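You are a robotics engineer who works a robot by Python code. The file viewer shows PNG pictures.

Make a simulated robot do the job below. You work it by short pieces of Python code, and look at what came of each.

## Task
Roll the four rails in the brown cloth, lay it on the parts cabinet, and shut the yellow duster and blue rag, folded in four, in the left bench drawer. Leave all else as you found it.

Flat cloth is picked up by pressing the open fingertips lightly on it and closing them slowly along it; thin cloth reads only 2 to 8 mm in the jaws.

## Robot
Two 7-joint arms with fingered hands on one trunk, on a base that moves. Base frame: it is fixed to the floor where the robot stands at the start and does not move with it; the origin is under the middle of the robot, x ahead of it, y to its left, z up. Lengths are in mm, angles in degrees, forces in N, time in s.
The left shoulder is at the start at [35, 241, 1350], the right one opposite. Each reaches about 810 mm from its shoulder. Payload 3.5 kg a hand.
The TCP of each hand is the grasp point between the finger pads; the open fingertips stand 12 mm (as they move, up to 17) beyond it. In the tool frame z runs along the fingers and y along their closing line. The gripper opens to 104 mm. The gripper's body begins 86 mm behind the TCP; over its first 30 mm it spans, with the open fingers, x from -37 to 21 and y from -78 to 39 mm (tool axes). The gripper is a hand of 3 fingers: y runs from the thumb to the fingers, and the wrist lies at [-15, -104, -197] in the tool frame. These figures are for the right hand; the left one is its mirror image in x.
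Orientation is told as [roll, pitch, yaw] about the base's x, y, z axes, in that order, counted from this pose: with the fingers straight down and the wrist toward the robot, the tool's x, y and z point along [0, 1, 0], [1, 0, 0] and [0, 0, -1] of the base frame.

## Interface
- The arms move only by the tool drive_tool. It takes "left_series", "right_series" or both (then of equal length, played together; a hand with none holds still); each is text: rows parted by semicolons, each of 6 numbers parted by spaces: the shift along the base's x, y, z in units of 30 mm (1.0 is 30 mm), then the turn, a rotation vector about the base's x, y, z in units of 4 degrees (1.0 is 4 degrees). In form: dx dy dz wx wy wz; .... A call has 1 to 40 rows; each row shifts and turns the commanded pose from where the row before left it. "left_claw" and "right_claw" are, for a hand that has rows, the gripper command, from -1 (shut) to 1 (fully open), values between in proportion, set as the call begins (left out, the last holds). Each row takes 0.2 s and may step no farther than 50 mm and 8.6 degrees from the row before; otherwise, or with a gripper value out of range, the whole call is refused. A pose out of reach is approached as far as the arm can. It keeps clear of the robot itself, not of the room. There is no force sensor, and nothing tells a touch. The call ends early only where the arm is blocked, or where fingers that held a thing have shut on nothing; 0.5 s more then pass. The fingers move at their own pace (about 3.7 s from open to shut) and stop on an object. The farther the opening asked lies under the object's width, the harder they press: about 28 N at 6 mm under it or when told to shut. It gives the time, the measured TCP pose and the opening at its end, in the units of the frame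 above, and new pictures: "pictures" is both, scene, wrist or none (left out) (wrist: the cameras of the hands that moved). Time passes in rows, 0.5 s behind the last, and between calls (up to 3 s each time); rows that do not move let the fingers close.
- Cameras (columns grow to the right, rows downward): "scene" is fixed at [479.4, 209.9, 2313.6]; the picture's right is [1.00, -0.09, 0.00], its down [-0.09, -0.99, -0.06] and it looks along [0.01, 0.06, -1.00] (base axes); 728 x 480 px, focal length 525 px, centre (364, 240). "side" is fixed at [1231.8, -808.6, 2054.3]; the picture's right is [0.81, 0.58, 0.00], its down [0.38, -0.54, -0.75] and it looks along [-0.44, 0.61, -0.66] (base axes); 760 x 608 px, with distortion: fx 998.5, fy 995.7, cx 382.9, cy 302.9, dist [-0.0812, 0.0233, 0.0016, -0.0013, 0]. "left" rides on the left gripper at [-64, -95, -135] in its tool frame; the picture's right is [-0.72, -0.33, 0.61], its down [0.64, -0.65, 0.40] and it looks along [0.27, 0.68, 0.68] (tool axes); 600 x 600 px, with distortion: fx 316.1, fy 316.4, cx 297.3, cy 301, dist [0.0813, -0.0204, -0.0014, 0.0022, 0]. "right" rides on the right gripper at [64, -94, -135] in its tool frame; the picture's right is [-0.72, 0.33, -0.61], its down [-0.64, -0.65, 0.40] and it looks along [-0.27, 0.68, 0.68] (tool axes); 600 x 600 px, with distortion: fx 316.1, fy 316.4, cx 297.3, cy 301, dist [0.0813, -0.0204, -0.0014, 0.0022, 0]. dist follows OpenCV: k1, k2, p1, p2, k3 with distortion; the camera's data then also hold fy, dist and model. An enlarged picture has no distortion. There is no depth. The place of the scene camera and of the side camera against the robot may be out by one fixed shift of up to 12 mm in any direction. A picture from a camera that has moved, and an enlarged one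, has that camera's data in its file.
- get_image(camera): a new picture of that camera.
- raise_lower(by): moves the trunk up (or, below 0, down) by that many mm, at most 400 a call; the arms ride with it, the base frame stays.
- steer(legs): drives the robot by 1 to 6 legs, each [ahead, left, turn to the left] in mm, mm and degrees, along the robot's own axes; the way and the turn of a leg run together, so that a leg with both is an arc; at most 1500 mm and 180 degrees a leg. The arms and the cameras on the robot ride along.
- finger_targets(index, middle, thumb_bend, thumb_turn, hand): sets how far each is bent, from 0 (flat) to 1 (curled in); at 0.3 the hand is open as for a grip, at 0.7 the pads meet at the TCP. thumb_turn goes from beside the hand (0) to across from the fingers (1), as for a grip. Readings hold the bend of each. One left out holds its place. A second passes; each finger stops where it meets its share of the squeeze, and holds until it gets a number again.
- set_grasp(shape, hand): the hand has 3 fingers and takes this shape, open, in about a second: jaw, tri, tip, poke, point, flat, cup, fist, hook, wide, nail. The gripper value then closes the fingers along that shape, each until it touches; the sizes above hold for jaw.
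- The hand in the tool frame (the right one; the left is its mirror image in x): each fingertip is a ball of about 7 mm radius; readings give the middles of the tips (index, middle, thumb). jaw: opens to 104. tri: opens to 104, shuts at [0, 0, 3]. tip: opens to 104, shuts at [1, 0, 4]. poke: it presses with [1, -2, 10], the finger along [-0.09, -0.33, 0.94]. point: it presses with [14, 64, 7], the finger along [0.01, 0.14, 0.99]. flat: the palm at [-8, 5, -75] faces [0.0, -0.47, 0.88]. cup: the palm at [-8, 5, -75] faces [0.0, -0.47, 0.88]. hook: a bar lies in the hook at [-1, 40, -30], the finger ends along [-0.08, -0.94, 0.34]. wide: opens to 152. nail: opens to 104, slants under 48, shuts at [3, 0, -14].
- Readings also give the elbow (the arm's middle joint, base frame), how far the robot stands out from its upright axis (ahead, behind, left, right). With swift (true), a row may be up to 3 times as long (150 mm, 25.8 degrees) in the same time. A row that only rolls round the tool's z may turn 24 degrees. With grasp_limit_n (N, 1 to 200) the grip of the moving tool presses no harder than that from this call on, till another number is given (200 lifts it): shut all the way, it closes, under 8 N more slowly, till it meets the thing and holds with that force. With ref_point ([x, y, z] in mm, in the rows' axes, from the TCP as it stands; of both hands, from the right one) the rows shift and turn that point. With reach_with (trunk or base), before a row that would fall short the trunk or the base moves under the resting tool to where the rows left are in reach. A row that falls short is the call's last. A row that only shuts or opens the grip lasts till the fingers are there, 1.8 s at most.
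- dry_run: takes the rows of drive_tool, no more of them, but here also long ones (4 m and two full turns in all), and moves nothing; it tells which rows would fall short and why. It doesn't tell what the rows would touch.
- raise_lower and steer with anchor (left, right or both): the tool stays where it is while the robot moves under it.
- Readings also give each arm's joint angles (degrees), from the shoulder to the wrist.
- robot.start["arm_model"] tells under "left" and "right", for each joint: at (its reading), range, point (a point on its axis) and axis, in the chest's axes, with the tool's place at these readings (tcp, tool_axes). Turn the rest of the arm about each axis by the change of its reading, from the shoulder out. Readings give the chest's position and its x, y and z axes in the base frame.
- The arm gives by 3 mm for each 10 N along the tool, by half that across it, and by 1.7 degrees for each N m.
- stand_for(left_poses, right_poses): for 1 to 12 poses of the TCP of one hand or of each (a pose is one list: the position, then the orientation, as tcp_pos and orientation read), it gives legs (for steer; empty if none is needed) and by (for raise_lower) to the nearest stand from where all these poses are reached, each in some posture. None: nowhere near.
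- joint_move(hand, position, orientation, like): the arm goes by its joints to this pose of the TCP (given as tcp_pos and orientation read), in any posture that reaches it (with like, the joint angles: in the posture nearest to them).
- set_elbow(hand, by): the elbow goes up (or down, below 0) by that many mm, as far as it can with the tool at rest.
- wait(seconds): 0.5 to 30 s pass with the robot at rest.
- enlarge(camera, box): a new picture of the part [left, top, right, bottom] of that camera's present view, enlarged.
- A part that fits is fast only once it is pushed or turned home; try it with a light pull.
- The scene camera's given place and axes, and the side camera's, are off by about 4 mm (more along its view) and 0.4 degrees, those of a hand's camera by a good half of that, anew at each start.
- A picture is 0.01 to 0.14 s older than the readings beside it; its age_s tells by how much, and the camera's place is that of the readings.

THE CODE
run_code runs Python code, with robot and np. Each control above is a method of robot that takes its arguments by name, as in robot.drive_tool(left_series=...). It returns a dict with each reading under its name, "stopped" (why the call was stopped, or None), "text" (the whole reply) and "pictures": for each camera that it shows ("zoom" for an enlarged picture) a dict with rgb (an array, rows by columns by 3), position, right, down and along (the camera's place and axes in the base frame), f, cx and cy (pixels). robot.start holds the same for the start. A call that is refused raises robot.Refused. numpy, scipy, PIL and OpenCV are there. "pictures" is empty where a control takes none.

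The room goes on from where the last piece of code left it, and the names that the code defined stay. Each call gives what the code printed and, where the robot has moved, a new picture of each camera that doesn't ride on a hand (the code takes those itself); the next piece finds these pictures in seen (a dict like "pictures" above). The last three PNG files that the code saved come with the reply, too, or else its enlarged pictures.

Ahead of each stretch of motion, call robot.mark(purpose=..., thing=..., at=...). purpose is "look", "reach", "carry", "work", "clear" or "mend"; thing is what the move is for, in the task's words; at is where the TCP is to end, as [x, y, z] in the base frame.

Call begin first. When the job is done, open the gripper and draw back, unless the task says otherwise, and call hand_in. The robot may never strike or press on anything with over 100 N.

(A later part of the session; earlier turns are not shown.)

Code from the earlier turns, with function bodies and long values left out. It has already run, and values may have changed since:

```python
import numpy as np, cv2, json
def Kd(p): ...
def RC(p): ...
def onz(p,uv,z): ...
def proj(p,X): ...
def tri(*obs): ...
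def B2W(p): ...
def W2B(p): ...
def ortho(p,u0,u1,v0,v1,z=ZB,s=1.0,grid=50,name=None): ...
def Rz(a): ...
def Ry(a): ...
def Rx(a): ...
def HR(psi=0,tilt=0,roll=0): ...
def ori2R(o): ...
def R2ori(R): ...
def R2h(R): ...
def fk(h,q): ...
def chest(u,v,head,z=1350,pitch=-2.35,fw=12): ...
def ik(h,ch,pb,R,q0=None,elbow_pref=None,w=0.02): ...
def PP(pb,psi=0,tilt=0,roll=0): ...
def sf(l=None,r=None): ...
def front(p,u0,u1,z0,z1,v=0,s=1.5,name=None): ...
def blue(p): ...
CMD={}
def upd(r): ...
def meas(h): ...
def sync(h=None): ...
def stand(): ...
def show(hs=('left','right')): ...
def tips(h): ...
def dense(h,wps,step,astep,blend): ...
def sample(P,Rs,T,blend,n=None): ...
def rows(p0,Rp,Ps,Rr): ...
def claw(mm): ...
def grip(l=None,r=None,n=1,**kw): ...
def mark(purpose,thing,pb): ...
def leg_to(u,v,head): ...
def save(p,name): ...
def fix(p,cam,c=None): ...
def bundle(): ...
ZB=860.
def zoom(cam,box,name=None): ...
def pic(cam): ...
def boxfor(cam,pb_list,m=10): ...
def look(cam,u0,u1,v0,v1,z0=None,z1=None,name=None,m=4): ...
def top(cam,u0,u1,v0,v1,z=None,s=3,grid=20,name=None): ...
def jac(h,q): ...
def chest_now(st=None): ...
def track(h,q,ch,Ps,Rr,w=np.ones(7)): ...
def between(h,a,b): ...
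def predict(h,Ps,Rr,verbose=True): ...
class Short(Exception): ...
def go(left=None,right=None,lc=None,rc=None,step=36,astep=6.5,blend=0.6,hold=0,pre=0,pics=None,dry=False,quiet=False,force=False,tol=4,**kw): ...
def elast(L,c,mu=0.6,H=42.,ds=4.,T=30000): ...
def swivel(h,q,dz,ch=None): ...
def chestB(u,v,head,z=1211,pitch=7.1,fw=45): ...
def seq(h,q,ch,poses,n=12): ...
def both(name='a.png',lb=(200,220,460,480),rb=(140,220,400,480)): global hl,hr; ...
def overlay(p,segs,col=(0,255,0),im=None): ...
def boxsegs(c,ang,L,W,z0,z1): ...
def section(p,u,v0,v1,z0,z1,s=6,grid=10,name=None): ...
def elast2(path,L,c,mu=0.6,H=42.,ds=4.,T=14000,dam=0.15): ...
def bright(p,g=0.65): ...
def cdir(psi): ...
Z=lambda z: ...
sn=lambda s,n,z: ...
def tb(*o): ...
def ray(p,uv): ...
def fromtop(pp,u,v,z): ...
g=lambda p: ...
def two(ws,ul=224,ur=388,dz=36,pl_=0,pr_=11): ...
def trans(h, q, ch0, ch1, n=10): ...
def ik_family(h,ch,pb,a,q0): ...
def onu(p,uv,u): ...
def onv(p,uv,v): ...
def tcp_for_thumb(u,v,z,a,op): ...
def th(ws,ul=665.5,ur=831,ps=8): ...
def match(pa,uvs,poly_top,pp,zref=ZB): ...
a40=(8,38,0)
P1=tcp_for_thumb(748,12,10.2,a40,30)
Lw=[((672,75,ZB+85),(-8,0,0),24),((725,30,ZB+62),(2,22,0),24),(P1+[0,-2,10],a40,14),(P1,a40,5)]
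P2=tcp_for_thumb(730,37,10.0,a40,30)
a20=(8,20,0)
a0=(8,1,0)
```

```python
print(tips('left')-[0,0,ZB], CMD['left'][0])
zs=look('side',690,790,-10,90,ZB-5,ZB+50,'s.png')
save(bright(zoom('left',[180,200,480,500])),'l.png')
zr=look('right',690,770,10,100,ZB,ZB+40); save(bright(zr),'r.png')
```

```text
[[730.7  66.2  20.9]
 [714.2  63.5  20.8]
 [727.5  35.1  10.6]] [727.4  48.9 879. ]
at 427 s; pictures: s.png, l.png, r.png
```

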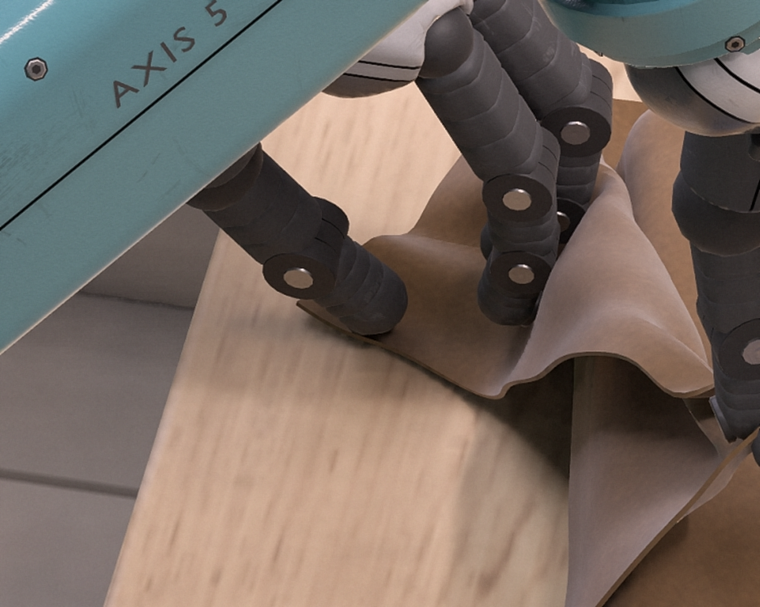

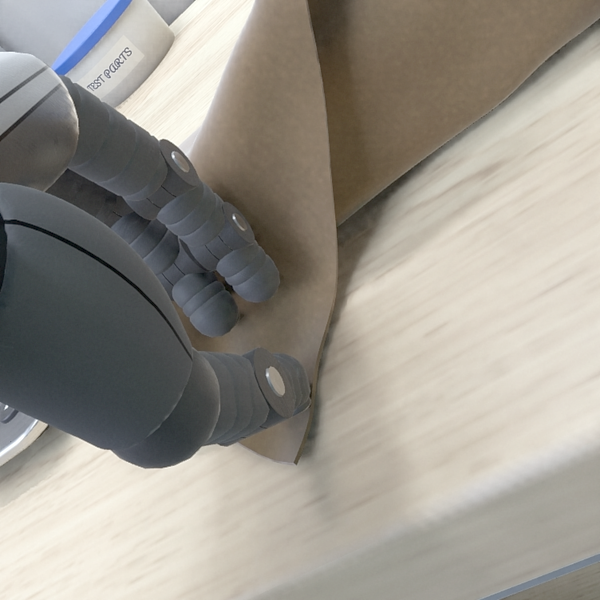

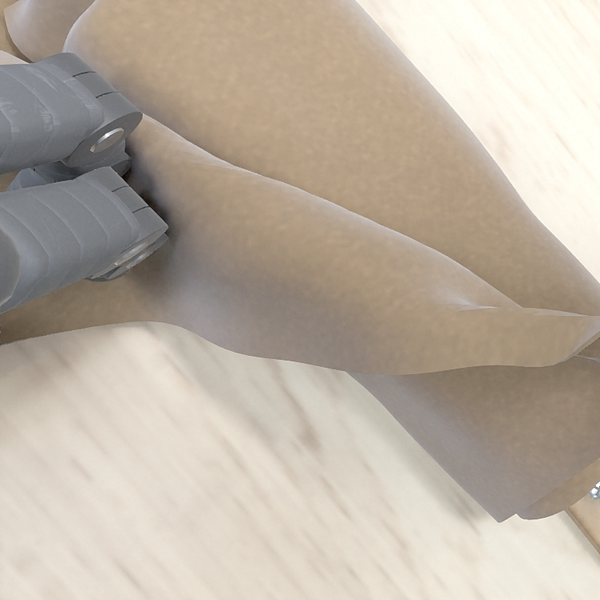

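```python
Lw=[((726,46,ZB+42),(10,14,0),10),((706,48,ZB+50),(25,0,0),12)]
if go(left=Lw,dry=True):
    go(left=Lw,lc=claw(44))
    zs=look('side',660,780,-10,100,ZB-5,ZB+50,'s.png')
    zl=look('left',650,760,0,100,ZB,ZB+30); save(bright(zl),'l.png')
    ortho(zl,640,780,-10,120,z=ZB+2,s=5,grid=10,name='t1.png')
```

```text
8 rows: ['every row is in reach']
left pred elbow end [ 521.3 -181.5  982.5] leftmost [ 479.6 -204.4  964.1] lowest z 964 q end [  45.1    0.1  -50.4   99.9   -7.1 -113.4   68.3] err 0.2
left tcp [706.2  47.7 909.6] ang [24.8  0.1 -0.1] open 42.6 elbow [ 522.6 -183.9  981. ] q [  44.5   -0.1  -49.9  100.2   -7.8 -113.1   67.5] err [ 0.2 -0.3 -0.4]
stand [ 740.2 -447.6    0.1] chest [ 740.4 -401.5 1211.3] t 428.9 stopped None
at 429 s; pictures: scene, side, s.png, l.png, t1.png
```

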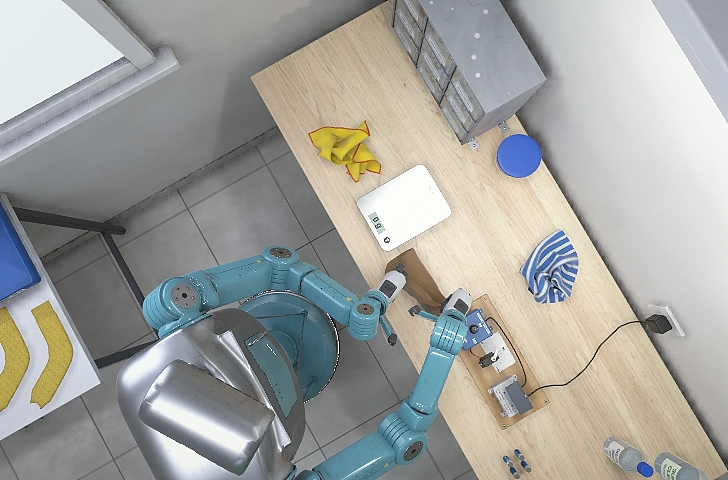

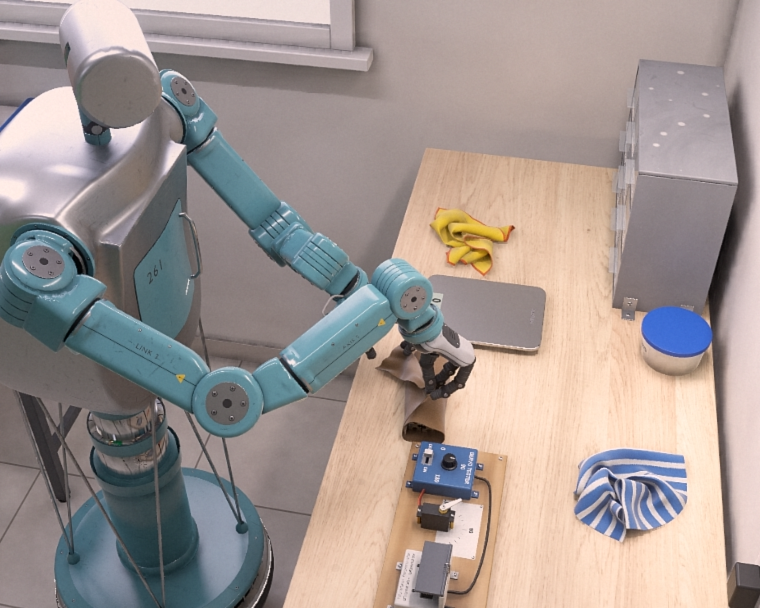

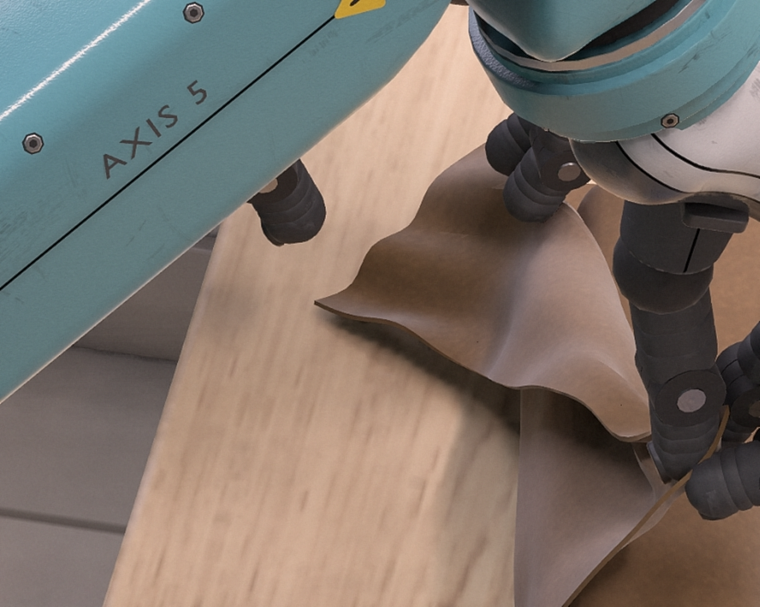

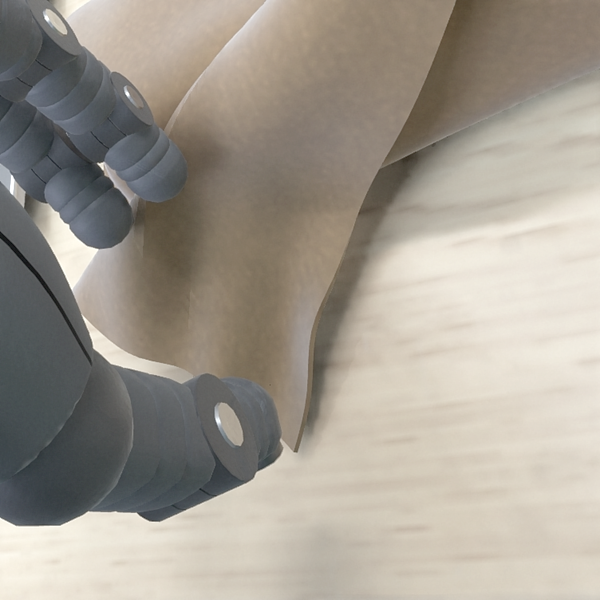

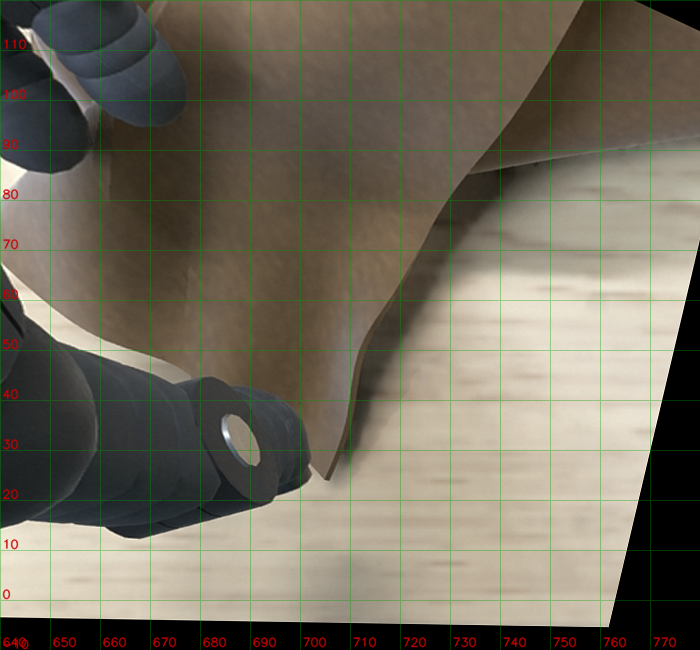

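```python
a42=(44,0,0); d=np.array([-np.sin(np.radians(44)),np.cos(np.radians(44))])
c=np.array([719.5,24.0])+28.5*d
Lw=[((c[0]+2,c[1]-2,ZB+30),a42,10),((c[0],c[1],ZB+13.0),a42,5)]
if go(left=Lw,dry=True):
    go(left=Lw)
    print(tips('left')-[0,0,ZB])
    z0=zoom('left',[180,200,480,500])
    grip(l=20); print(tips('left')-[0,0,ZB])
    zs=look('side',660,780,-10,100,ZB-5,ZB+50,'s.png')
    save(np.hstack([g(z0),g(zoom('left',[180,200,480,500]))]),'l.png')
```

```text
9 rows: ['every row is in reach']
left pred elbow end [ 576.5 -221.8  963.1] leftmost [ 525.5 -183.9  980.8] lowest z 963 q end [  35.9  -11.1  -41.    89.9  -28.4 -112.8   72.8] err 0.1
left tcp [700.   44.5 873.3] ang [43.8  0.3  0. ] open 42.9 elbow [ 558.8 -205.7  969. ] q [  39.5   -7.4  -46.2   90.   -21.1 -115.1   78.3] err [0.3 0.  0.3]
stand [ 740.2 -447.6    0.1] chest [ 740.5 -401.6 1211. ] t 431.6 stopped None
[[684.7  69.7  10.1]
 [672.5  58.3   9.5]
 [720.1  24.   10.3]]
left tcp [700.   44.5 872.9] ang [43.8  0.2  0. ] open 13.8 elbow [ 558.8 -205.7  969. ] q [  39.5   -7.4  -46.2   90.   -21.1 -115.1   78.3] err [ 0.3  0.  -0.1]
stand [ 740.2 -447.6    0.1] chest [ 740.5 -401.4 1211. ] t 433.3 stopped None
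[[697.3  54.9  10.7]
 [683.8  45.1  11.4]
 [704.3  41.1  13.2]]
at 433 s; pictures: scene, side, s.png, l.png
```

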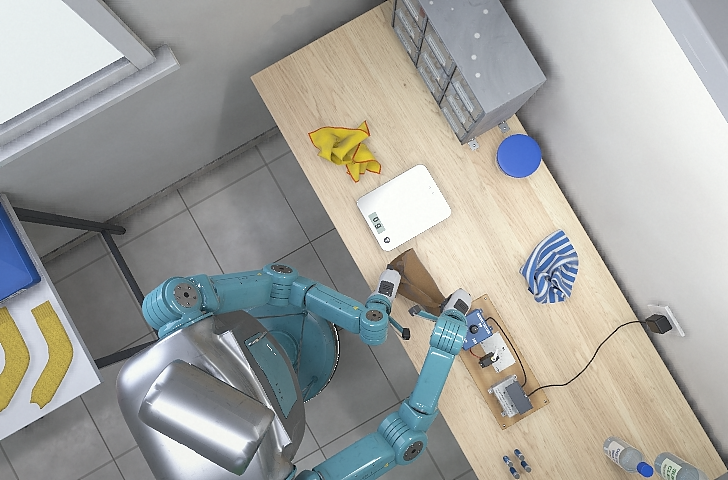

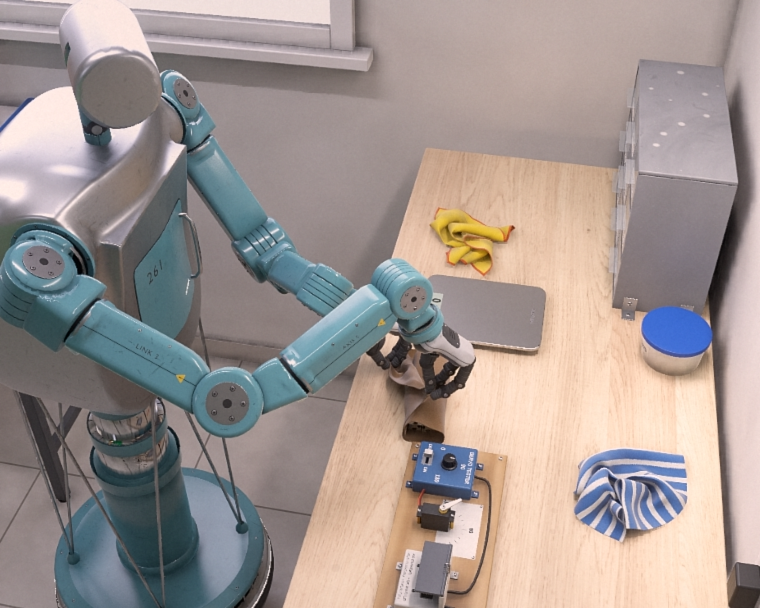

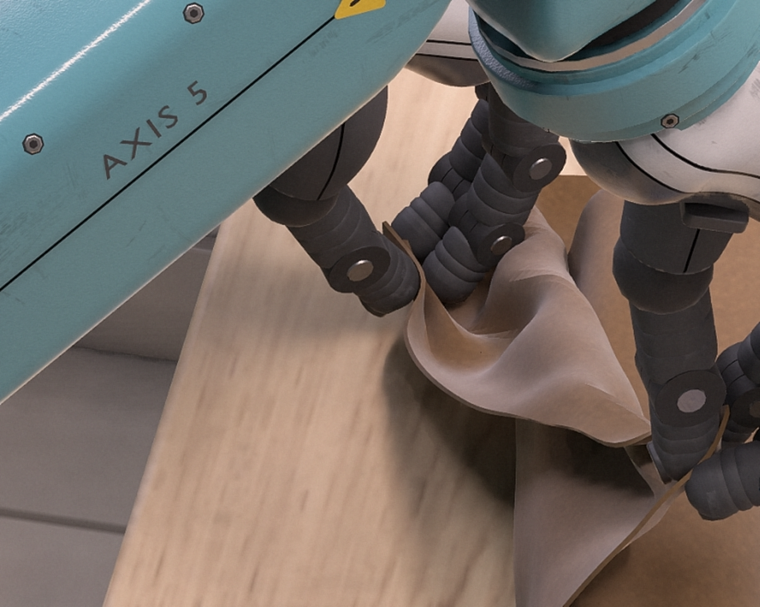

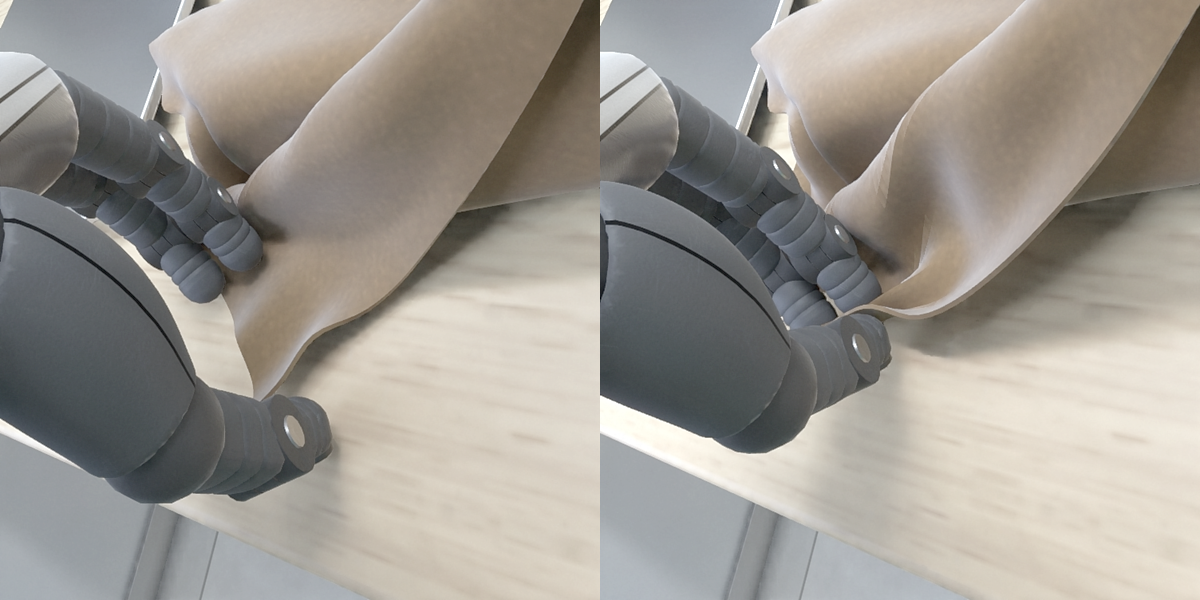

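```python
grip(l=0)
mark('work','brown cloth',(655,143,ZB+60))
Lw=[((692,46,ZB+34),(32,2,0),10),((672,62,ZB+68),(10,2,0),12),((660,92,ZB+88),(-6,-4,0),12)]
if go(left=Lw,dry=True):
    go(left=Lw)
    print(tips('left')-[0,0,ZB])
    zs=look('side',630,880,40,200,ZB-10,ZB+110,'s.png')
    both('a.png',lb=(150,150,600,600),rb=(0,150,450,600))
```

```text
left tcp [700.3  44.5 873.4] ang [43.8  0.2 -0.1] open 4.8 elbow [ 558.8 -205.7  969. ] q [  39.5   -7.4  -46.2   90.   -21.1 -115.1   78.3] err [0.6 0.  0.4]
stand [ 740.2 -447.6    0.1] chest [ 740.5 -401.6 1211.1] t 434.2 stopped None
11 rows: ['every row is in reach']
left pred elbow end [ 467.6 -162.6 1002. ] leftmost [ 467.6 -162.6 1002. ] lowest z 967 q end [  49.4    9.4  -36.5  101.4   16.1 -101.    34.1] err 0.1
left tcp [661.2  92.2 948.4] ang [-6.  -4.  -0.2] open 0.6 elbow [ 443.4 -150.4 1021. ] q [ 53.9  14.6 -43.6 101.3  22.9 -98.5  41.2] err [1.2 0.2 0.4]
stand [ 740.2 -447.6    0.1] chest [ 740.5 -401.5 1211.1] t 437.4 stopped None
[[665.8  89.1  88.5]
 [648.2 102.2  83.5]
 [657.5  99.   91. ]]
at 438 s; pictures: scene, side, s.png, a.png
```

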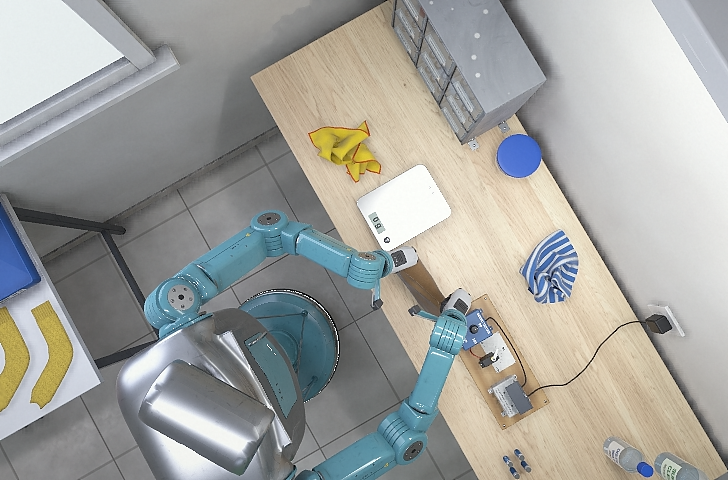

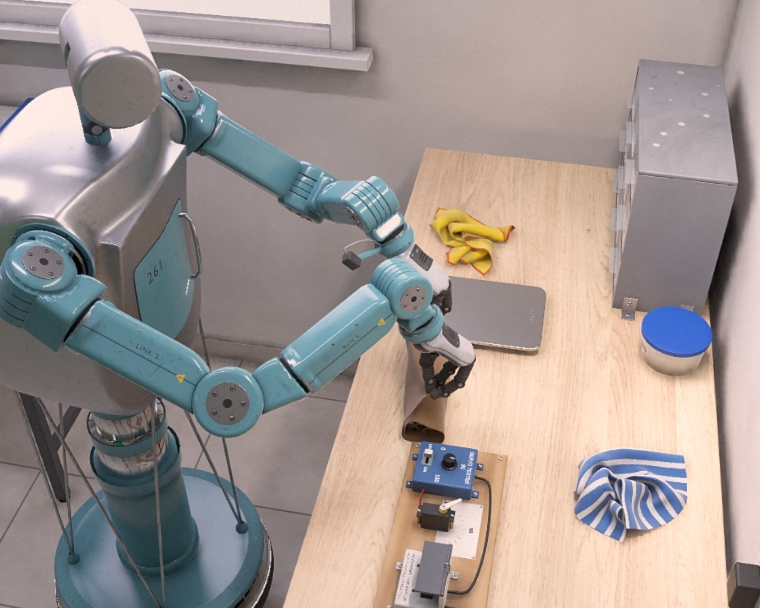

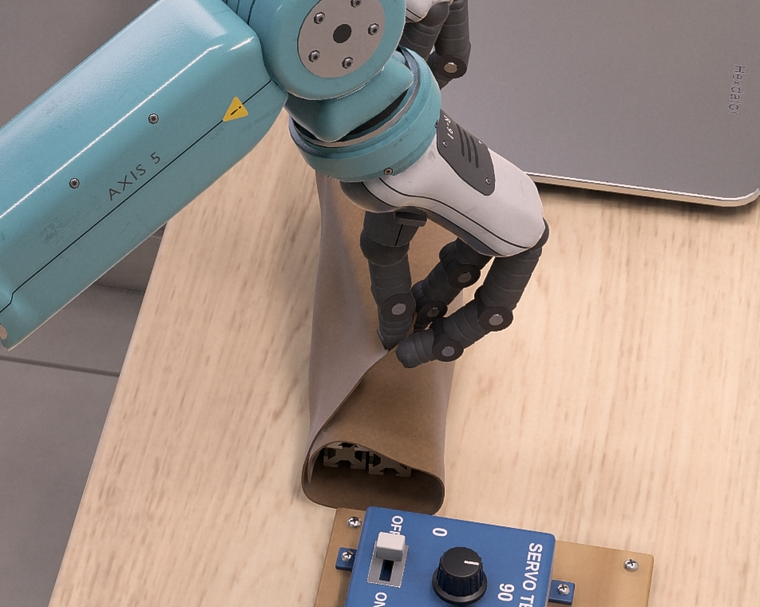

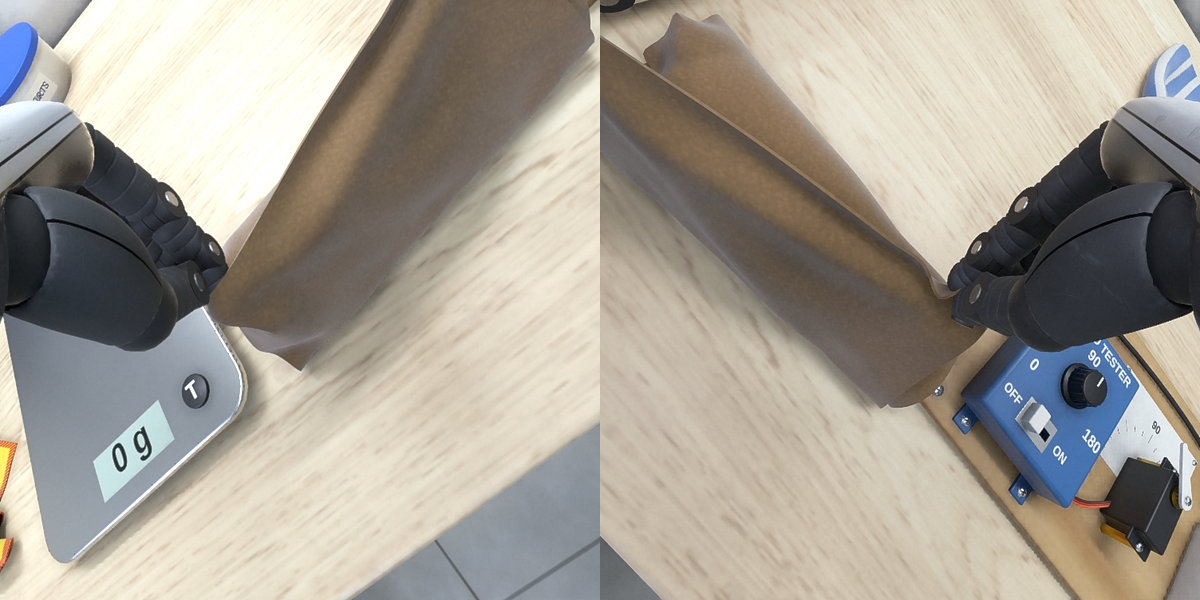

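```python
Lw=[((660,118,ZB+79),(-9,-15,0),7),((659,137,ZB+58),(-10,-27,0),7)]
Rw=[((818,157,ZB+80),(15,-20,0),6),((816,171,ZB+56),(16,-27,0),7)]
if go(left=Lw,right=Rw,dry=True):
    go(left=Lw,right=Rw)
    print(tips('left')-[0,0,ZB],tips('right')-[0,0,ZB])
    zs=look('side',630,880,60,200,ZB-10,ZB+80,'s.png')
    both('a.png',lb=(150,150,600,600),rb=(0,150,450,600))
```

```text
10 rows: ['every row is in reach']
left pred elbow end [ 508.1 -103.3 1089.4] leftmost [ 444.3 -149.2 1022.6] lowest z 1023 q end [ 69.9   2.1 -42.5  54.8  35.5 -96.   22.6] err 0.1
right pred elbow end [ 930.1  -90.  1143.9] leftmost [ 930.1  -90.  1143.9] lowest z 1078 q end [ 80.8  -5.7 -46.5  26.9  41.2 -83.5   8.7] err 0.2
left tcp [660.3 136.7 917.4] ang [ -9.7 -27.2   0.1] open 0.6 elbow [ 500.4  -99.3 1099. ] q [ 72.3   4.2 -49.4  54.3  42.3 -93.7  25.6] err [ 1.3 -0.3 -0.6]
right tcp [816.5 170.9 915.1] ang [ 16.2 -26.8   0.1] open 0.0 elbow [ 931.   -90.4 1142. ] q [ 80.4  -5.5 -46.3  27.6  41.  -83.5   8.6] err [ 0.5 -0.1 -0.9]
stand [ 740.2 -447.6    0.1] chest [ 740.7 -401.6 1211.3] t 440.2 stopped None
[[664.9 132.   60. ]
 [647.5 145.   49.6]
 [657.1 144.2  57.3]] [[809.3 168.4  50.6]
 [825.9 172.7  49.9]
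 [818.  164.9  54.6]]
at 440 s; pictures: scene, side, s.png, a.png
```

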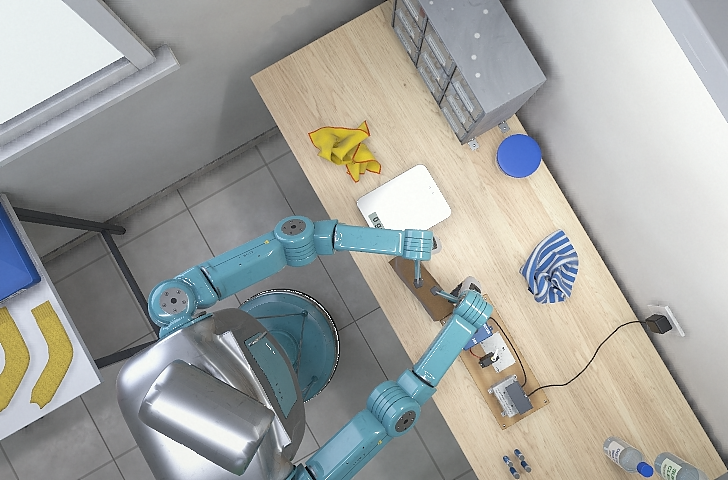

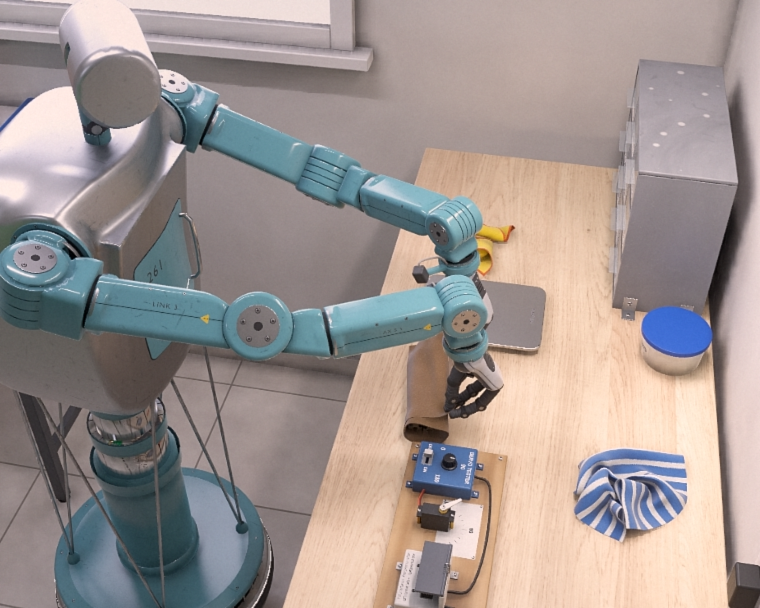

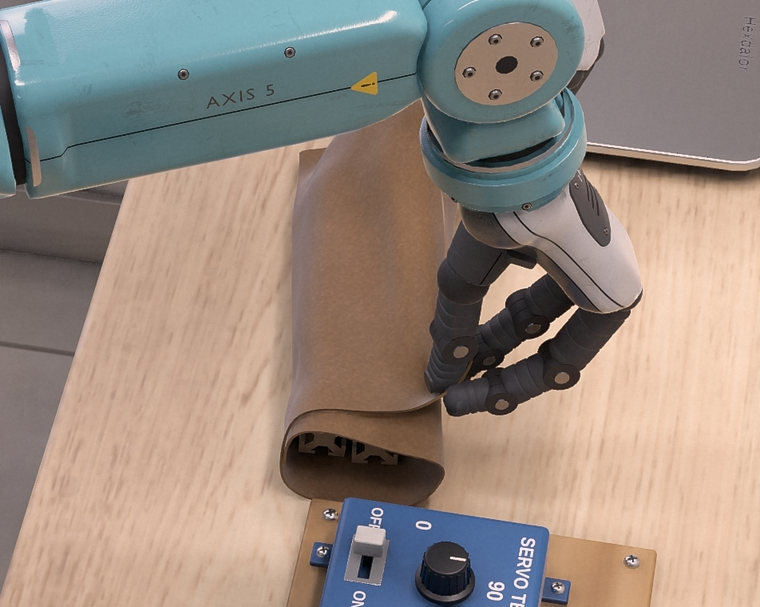

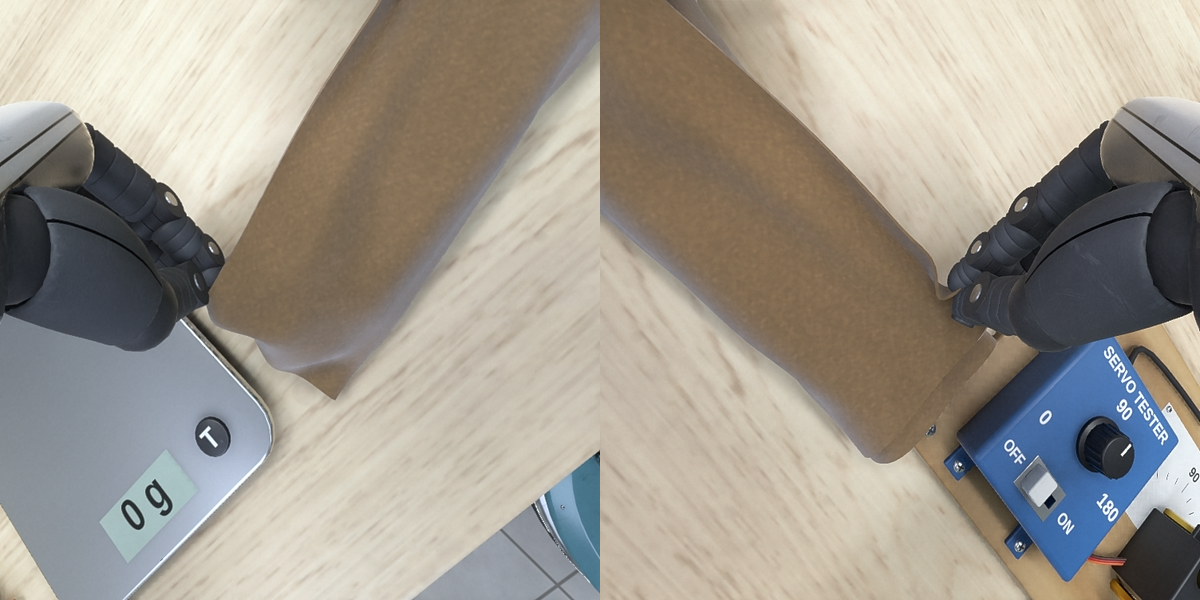

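```python
import inspect
show()
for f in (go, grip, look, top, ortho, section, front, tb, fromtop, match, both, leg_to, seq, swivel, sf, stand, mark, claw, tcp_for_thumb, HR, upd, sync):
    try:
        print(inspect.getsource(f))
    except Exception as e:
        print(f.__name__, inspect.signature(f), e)
```

```text
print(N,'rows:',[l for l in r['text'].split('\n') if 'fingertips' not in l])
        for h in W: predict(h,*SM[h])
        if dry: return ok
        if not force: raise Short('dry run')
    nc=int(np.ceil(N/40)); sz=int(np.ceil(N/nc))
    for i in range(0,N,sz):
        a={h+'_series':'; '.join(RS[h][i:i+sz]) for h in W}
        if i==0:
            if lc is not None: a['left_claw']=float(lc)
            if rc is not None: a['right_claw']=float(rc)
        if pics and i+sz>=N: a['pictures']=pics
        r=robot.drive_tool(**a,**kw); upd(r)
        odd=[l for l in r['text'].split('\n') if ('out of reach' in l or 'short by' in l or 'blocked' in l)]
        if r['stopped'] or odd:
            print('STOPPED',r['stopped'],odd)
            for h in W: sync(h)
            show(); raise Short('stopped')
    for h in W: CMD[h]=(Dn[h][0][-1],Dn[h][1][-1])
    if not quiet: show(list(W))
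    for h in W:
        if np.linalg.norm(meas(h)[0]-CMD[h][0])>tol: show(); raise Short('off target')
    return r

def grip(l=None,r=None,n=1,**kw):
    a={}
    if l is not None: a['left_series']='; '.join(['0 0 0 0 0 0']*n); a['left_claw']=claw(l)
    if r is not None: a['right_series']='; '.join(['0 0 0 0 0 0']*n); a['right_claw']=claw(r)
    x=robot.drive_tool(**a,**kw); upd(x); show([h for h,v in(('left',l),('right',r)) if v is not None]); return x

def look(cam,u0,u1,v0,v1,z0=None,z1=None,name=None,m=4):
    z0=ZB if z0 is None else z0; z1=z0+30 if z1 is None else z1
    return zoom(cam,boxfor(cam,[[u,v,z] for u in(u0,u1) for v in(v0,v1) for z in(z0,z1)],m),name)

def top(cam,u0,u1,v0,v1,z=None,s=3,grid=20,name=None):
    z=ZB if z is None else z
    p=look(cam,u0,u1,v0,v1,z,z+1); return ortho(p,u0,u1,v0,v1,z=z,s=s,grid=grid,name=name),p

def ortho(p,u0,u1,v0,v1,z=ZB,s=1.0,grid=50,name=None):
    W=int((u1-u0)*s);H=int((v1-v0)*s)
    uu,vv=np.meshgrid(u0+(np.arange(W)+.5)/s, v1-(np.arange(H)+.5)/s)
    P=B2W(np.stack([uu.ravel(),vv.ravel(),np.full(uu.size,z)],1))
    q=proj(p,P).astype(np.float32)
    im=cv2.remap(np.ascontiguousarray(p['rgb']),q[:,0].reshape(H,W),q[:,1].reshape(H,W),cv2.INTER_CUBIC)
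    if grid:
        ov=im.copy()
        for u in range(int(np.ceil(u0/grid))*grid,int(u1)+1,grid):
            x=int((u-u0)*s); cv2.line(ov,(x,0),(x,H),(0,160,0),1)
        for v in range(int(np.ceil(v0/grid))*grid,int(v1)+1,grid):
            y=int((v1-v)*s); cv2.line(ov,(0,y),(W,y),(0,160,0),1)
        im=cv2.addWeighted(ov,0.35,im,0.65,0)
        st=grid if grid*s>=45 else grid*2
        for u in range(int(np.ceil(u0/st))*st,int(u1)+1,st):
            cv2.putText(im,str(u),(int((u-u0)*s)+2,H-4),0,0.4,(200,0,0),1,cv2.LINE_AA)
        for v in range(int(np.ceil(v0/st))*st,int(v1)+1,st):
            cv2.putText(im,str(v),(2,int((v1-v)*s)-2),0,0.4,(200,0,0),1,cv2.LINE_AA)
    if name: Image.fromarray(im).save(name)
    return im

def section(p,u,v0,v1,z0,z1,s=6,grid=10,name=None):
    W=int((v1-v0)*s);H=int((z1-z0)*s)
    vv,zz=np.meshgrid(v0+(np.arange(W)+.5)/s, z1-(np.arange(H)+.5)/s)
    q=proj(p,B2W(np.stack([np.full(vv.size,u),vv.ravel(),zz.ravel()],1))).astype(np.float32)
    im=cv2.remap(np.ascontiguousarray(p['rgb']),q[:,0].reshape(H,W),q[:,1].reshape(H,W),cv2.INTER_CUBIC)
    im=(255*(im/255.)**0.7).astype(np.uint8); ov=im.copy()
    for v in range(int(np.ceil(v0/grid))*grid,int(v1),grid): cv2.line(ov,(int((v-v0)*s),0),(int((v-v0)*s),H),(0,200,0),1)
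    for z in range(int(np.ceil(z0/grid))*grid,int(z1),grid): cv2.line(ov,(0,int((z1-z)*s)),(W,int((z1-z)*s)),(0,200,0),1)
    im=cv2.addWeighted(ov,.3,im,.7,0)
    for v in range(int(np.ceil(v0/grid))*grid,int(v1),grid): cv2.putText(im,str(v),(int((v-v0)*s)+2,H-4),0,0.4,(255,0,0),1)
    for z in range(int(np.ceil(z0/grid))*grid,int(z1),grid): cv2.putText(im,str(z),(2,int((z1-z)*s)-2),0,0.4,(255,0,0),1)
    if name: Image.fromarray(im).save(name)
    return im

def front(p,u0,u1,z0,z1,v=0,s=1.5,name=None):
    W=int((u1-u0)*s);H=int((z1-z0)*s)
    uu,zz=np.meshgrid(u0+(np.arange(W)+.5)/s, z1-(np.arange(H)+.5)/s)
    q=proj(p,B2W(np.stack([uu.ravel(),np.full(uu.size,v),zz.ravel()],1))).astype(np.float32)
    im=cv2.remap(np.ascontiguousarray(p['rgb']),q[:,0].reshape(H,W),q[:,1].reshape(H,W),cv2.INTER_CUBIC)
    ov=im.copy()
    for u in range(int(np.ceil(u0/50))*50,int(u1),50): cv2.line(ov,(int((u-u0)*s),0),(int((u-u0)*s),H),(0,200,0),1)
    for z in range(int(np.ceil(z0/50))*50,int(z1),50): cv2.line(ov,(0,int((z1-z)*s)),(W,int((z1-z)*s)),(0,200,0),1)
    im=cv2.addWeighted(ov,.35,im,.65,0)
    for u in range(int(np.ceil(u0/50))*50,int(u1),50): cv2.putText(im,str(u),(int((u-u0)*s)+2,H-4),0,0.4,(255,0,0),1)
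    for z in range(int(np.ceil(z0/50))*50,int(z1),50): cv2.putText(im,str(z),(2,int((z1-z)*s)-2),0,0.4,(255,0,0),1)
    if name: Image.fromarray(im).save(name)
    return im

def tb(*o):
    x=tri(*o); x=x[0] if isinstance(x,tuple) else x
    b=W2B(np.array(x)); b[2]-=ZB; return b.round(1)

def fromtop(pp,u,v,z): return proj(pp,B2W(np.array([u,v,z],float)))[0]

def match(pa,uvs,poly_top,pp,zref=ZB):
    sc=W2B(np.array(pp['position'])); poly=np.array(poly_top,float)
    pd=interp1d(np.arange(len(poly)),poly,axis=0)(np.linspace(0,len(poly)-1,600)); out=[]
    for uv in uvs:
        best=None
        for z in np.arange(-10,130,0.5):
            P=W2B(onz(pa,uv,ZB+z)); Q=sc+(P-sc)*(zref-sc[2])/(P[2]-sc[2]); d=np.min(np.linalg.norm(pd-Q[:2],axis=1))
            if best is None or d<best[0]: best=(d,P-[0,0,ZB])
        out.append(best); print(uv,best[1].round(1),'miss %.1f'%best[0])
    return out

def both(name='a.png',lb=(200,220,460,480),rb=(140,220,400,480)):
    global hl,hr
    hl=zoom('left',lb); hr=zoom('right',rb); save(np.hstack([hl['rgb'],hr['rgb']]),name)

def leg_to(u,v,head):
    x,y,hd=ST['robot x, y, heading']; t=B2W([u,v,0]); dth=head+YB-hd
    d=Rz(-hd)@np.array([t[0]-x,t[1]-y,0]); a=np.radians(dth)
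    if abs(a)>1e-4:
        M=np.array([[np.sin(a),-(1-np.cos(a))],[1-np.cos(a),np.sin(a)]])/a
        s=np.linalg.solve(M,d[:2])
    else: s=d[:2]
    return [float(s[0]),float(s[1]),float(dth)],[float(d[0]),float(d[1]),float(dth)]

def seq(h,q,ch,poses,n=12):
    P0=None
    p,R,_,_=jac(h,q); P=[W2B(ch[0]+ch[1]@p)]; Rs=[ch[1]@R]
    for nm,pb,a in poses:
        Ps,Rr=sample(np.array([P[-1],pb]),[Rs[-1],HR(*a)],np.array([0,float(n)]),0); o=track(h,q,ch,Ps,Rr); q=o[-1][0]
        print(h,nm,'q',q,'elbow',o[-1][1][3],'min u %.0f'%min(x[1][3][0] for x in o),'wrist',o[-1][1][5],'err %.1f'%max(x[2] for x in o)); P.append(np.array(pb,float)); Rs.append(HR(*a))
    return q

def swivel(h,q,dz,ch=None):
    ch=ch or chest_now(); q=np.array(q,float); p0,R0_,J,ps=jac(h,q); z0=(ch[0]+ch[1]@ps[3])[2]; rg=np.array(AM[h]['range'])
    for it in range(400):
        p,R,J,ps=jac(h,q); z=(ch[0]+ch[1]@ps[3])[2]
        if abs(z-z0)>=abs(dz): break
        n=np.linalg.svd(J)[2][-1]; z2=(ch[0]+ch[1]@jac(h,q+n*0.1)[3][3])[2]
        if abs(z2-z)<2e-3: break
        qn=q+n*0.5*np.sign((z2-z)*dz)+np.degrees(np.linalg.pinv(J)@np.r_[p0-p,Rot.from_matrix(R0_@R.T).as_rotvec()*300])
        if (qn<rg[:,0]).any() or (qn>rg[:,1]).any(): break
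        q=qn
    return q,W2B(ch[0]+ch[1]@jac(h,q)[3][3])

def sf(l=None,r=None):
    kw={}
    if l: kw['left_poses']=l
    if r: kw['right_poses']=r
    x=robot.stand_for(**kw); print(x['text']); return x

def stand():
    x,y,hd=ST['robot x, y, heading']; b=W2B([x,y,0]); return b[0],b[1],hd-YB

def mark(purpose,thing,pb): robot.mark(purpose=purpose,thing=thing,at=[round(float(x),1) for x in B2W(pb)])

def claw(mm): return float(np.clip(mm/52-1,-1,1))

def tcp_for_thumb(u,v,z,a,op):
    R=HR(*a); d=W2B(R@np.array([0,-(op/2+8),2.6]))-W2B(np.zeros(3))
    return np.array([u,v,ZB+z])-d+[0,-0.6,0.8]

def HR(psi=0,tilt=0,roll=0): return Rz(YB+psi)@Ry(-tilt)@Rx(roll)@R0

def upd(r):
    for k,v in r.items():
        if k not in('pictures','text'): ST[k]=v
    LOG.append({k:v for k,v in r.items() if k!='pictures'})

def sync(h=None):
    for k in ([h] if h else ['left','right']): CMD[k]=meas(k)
at 440 s; pictures: none, as the robot has not moved
```

```python
show()
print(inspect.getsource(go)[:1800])
ps=look('side',600,900,40,220,ZB,ZB+90,'s.png')
im,pp=top('scene',600,900,20,240,z=ZB+40,s=3,name='t.png')
both('a.png',(100,150,560,600),(40,150,500,600))
```

```text
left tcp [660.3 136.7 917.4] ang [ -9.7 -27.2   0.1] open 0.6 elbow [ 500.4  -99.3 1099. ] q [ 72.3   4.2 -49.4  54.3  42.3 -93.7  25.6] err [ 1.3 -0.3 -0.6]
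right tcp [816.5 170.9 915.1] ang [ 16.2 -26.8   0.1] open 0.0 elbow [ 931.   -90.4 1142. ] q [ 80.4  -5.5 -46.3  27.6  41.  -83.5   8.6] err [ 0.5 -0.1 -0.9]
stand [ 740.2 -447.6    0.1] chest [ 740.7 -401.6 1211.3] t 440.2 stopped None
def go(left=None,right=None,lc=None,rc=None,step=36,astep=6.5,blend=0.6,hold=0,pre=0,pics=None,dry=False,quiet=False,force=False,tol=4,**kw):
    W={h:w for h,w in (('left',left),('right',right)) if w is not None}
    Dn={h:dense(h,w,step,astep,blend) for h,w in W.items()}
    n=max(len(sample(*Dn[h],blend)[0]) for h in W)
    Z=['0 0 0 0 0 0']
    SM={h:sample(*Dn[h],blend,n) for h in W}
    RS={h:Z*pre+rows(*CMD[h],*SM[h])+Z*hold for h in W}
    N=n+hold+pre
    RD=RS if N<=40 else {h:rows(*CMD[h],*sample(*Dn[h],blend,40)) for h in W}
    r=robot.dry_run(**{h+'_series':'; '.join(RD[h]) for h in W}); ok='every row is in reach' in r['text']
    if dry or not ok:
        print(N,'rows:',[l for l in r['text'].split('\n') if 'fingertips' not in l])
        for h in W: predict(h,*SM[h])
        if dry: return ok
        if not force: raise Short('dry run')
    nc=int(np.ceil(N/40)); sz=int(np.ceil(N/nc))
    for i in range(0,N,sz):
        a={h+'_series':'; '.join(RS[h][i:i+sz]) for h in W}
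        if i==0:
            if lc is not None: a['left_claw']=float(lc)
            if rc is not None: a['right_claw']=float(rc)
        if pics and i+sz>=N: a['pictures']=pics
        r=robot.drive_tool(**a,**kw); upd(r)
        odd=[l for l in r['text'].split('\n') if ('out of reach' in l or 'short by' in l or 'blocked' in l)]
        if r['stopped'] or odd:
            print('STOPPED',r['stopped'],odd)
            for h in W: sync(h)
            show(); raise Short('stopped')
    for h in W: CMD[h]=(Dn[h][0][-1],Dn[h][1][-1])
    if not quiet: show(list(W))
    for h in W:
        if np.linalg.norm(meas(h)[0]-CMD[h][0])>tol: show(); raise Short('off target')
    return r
at 440 s; pictures: s.png, t.png, a.png
```

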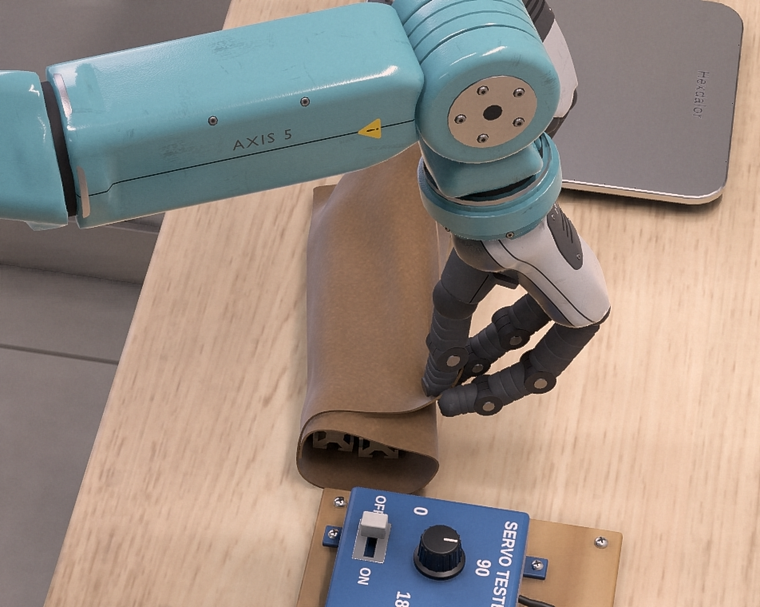

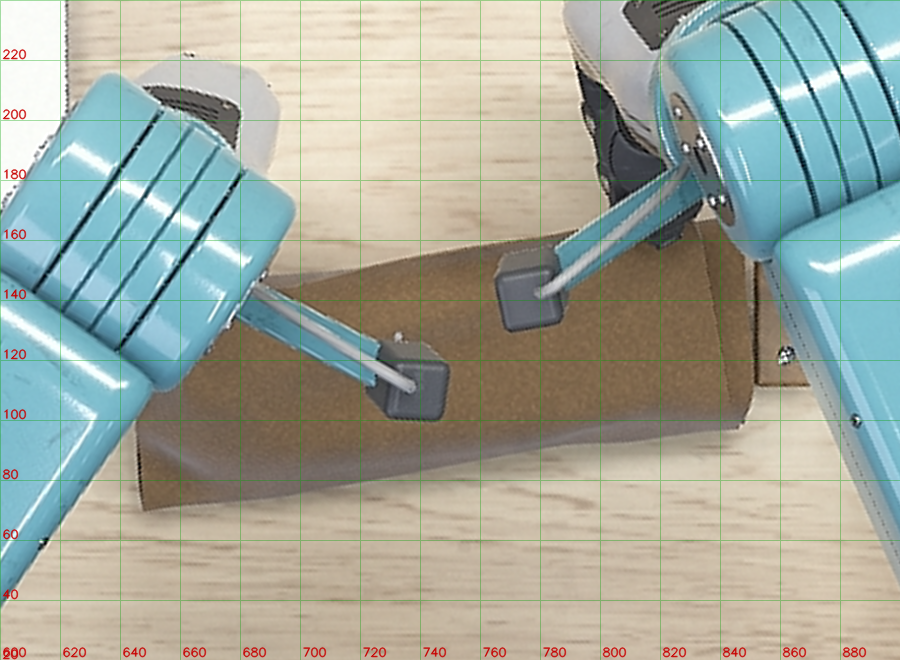

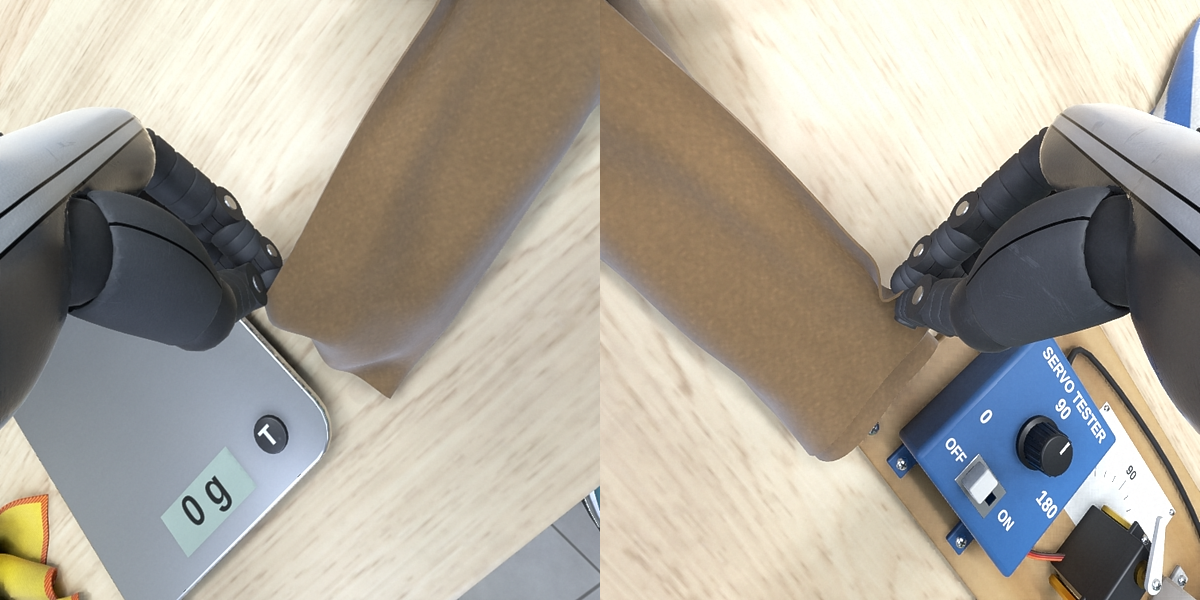

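```python
both('a.png',(240,300,400,460),(200,300,360,460))
print(tips('left')); print(tips('right'))
```

```text
[[664.9 132.  920. ]
 [647.5 145.  909.6]
 [657.1 144.2 917.3]]
[[809.3 168.4 910.6]
 [825.9 172.7 909.9]
 [818.  164.9 914.6]]
at 440 s; pictures: a.png
```

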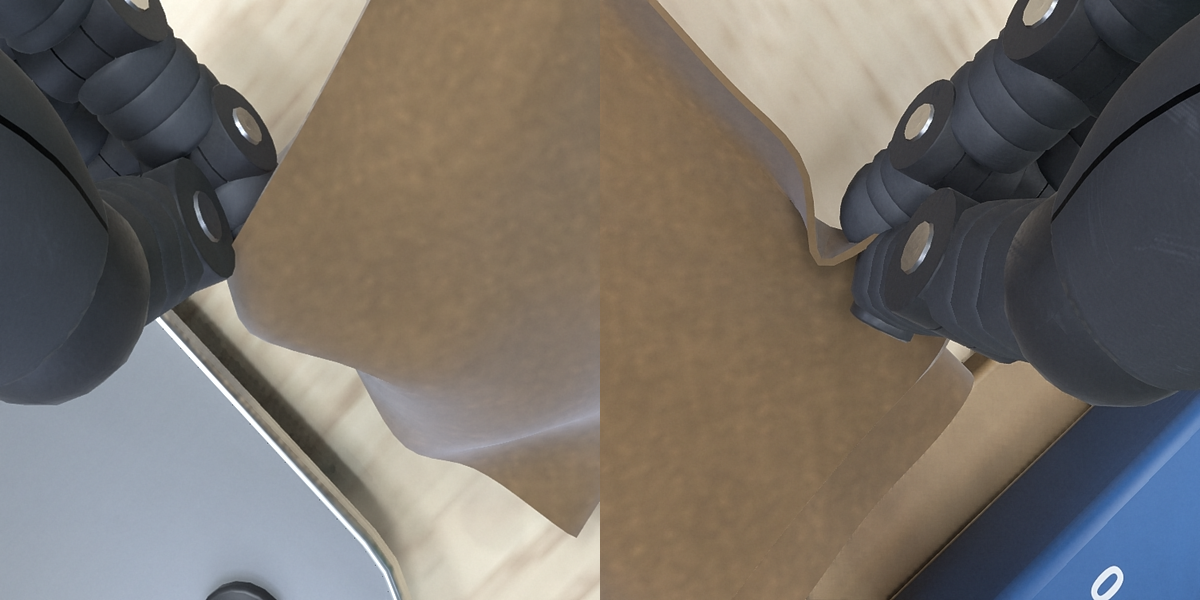

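```python
mark('clear','brown cloth',[816,171,915])
grip(l=30,r=26)
print(tips('left')); print(tips('right'))
both('a.png',(200,260,440,500),(160,260,400,500))
ps=look('side',600,900,40,220,ZB,ZB+90,'s.png')
```

```text
left tcp [659.9 136.6 917.3] ang [ -9.7 -27.1  -0. ] open 30.7 elbow [ 499.1  -99.8 1099. ] q [ 72.2   4.3 -49.4  54.6  42.2 -93.7  25.6] err [ 0.9 -0.4 -0.7]
right tcp [816.7 171.  915. ] ang [ 16.2 -26.9  -0. ] open 27.5 elbow [ 931.9  -90.8 1142. ] q [ 80.3  -5.4 -46.3  27.6  40.9 -83.5   8.6] err [ 0.7 -0.  -1. ]
stand [ 740.2 -447.6    0.1] chest [ 740.5 -401.6 1211.3] t 441.8 stopped None
[[669.1 153.1 902.8]
 [652.2 157.  904.6]
 [656.1 115.4 925.3]]
[[805.8 184.7 901.8]
 [822.8 189.9 901.4]
 [822.6 151.  922. ]]
at 442 s; pictures: scene, side, a.png, s.png
```

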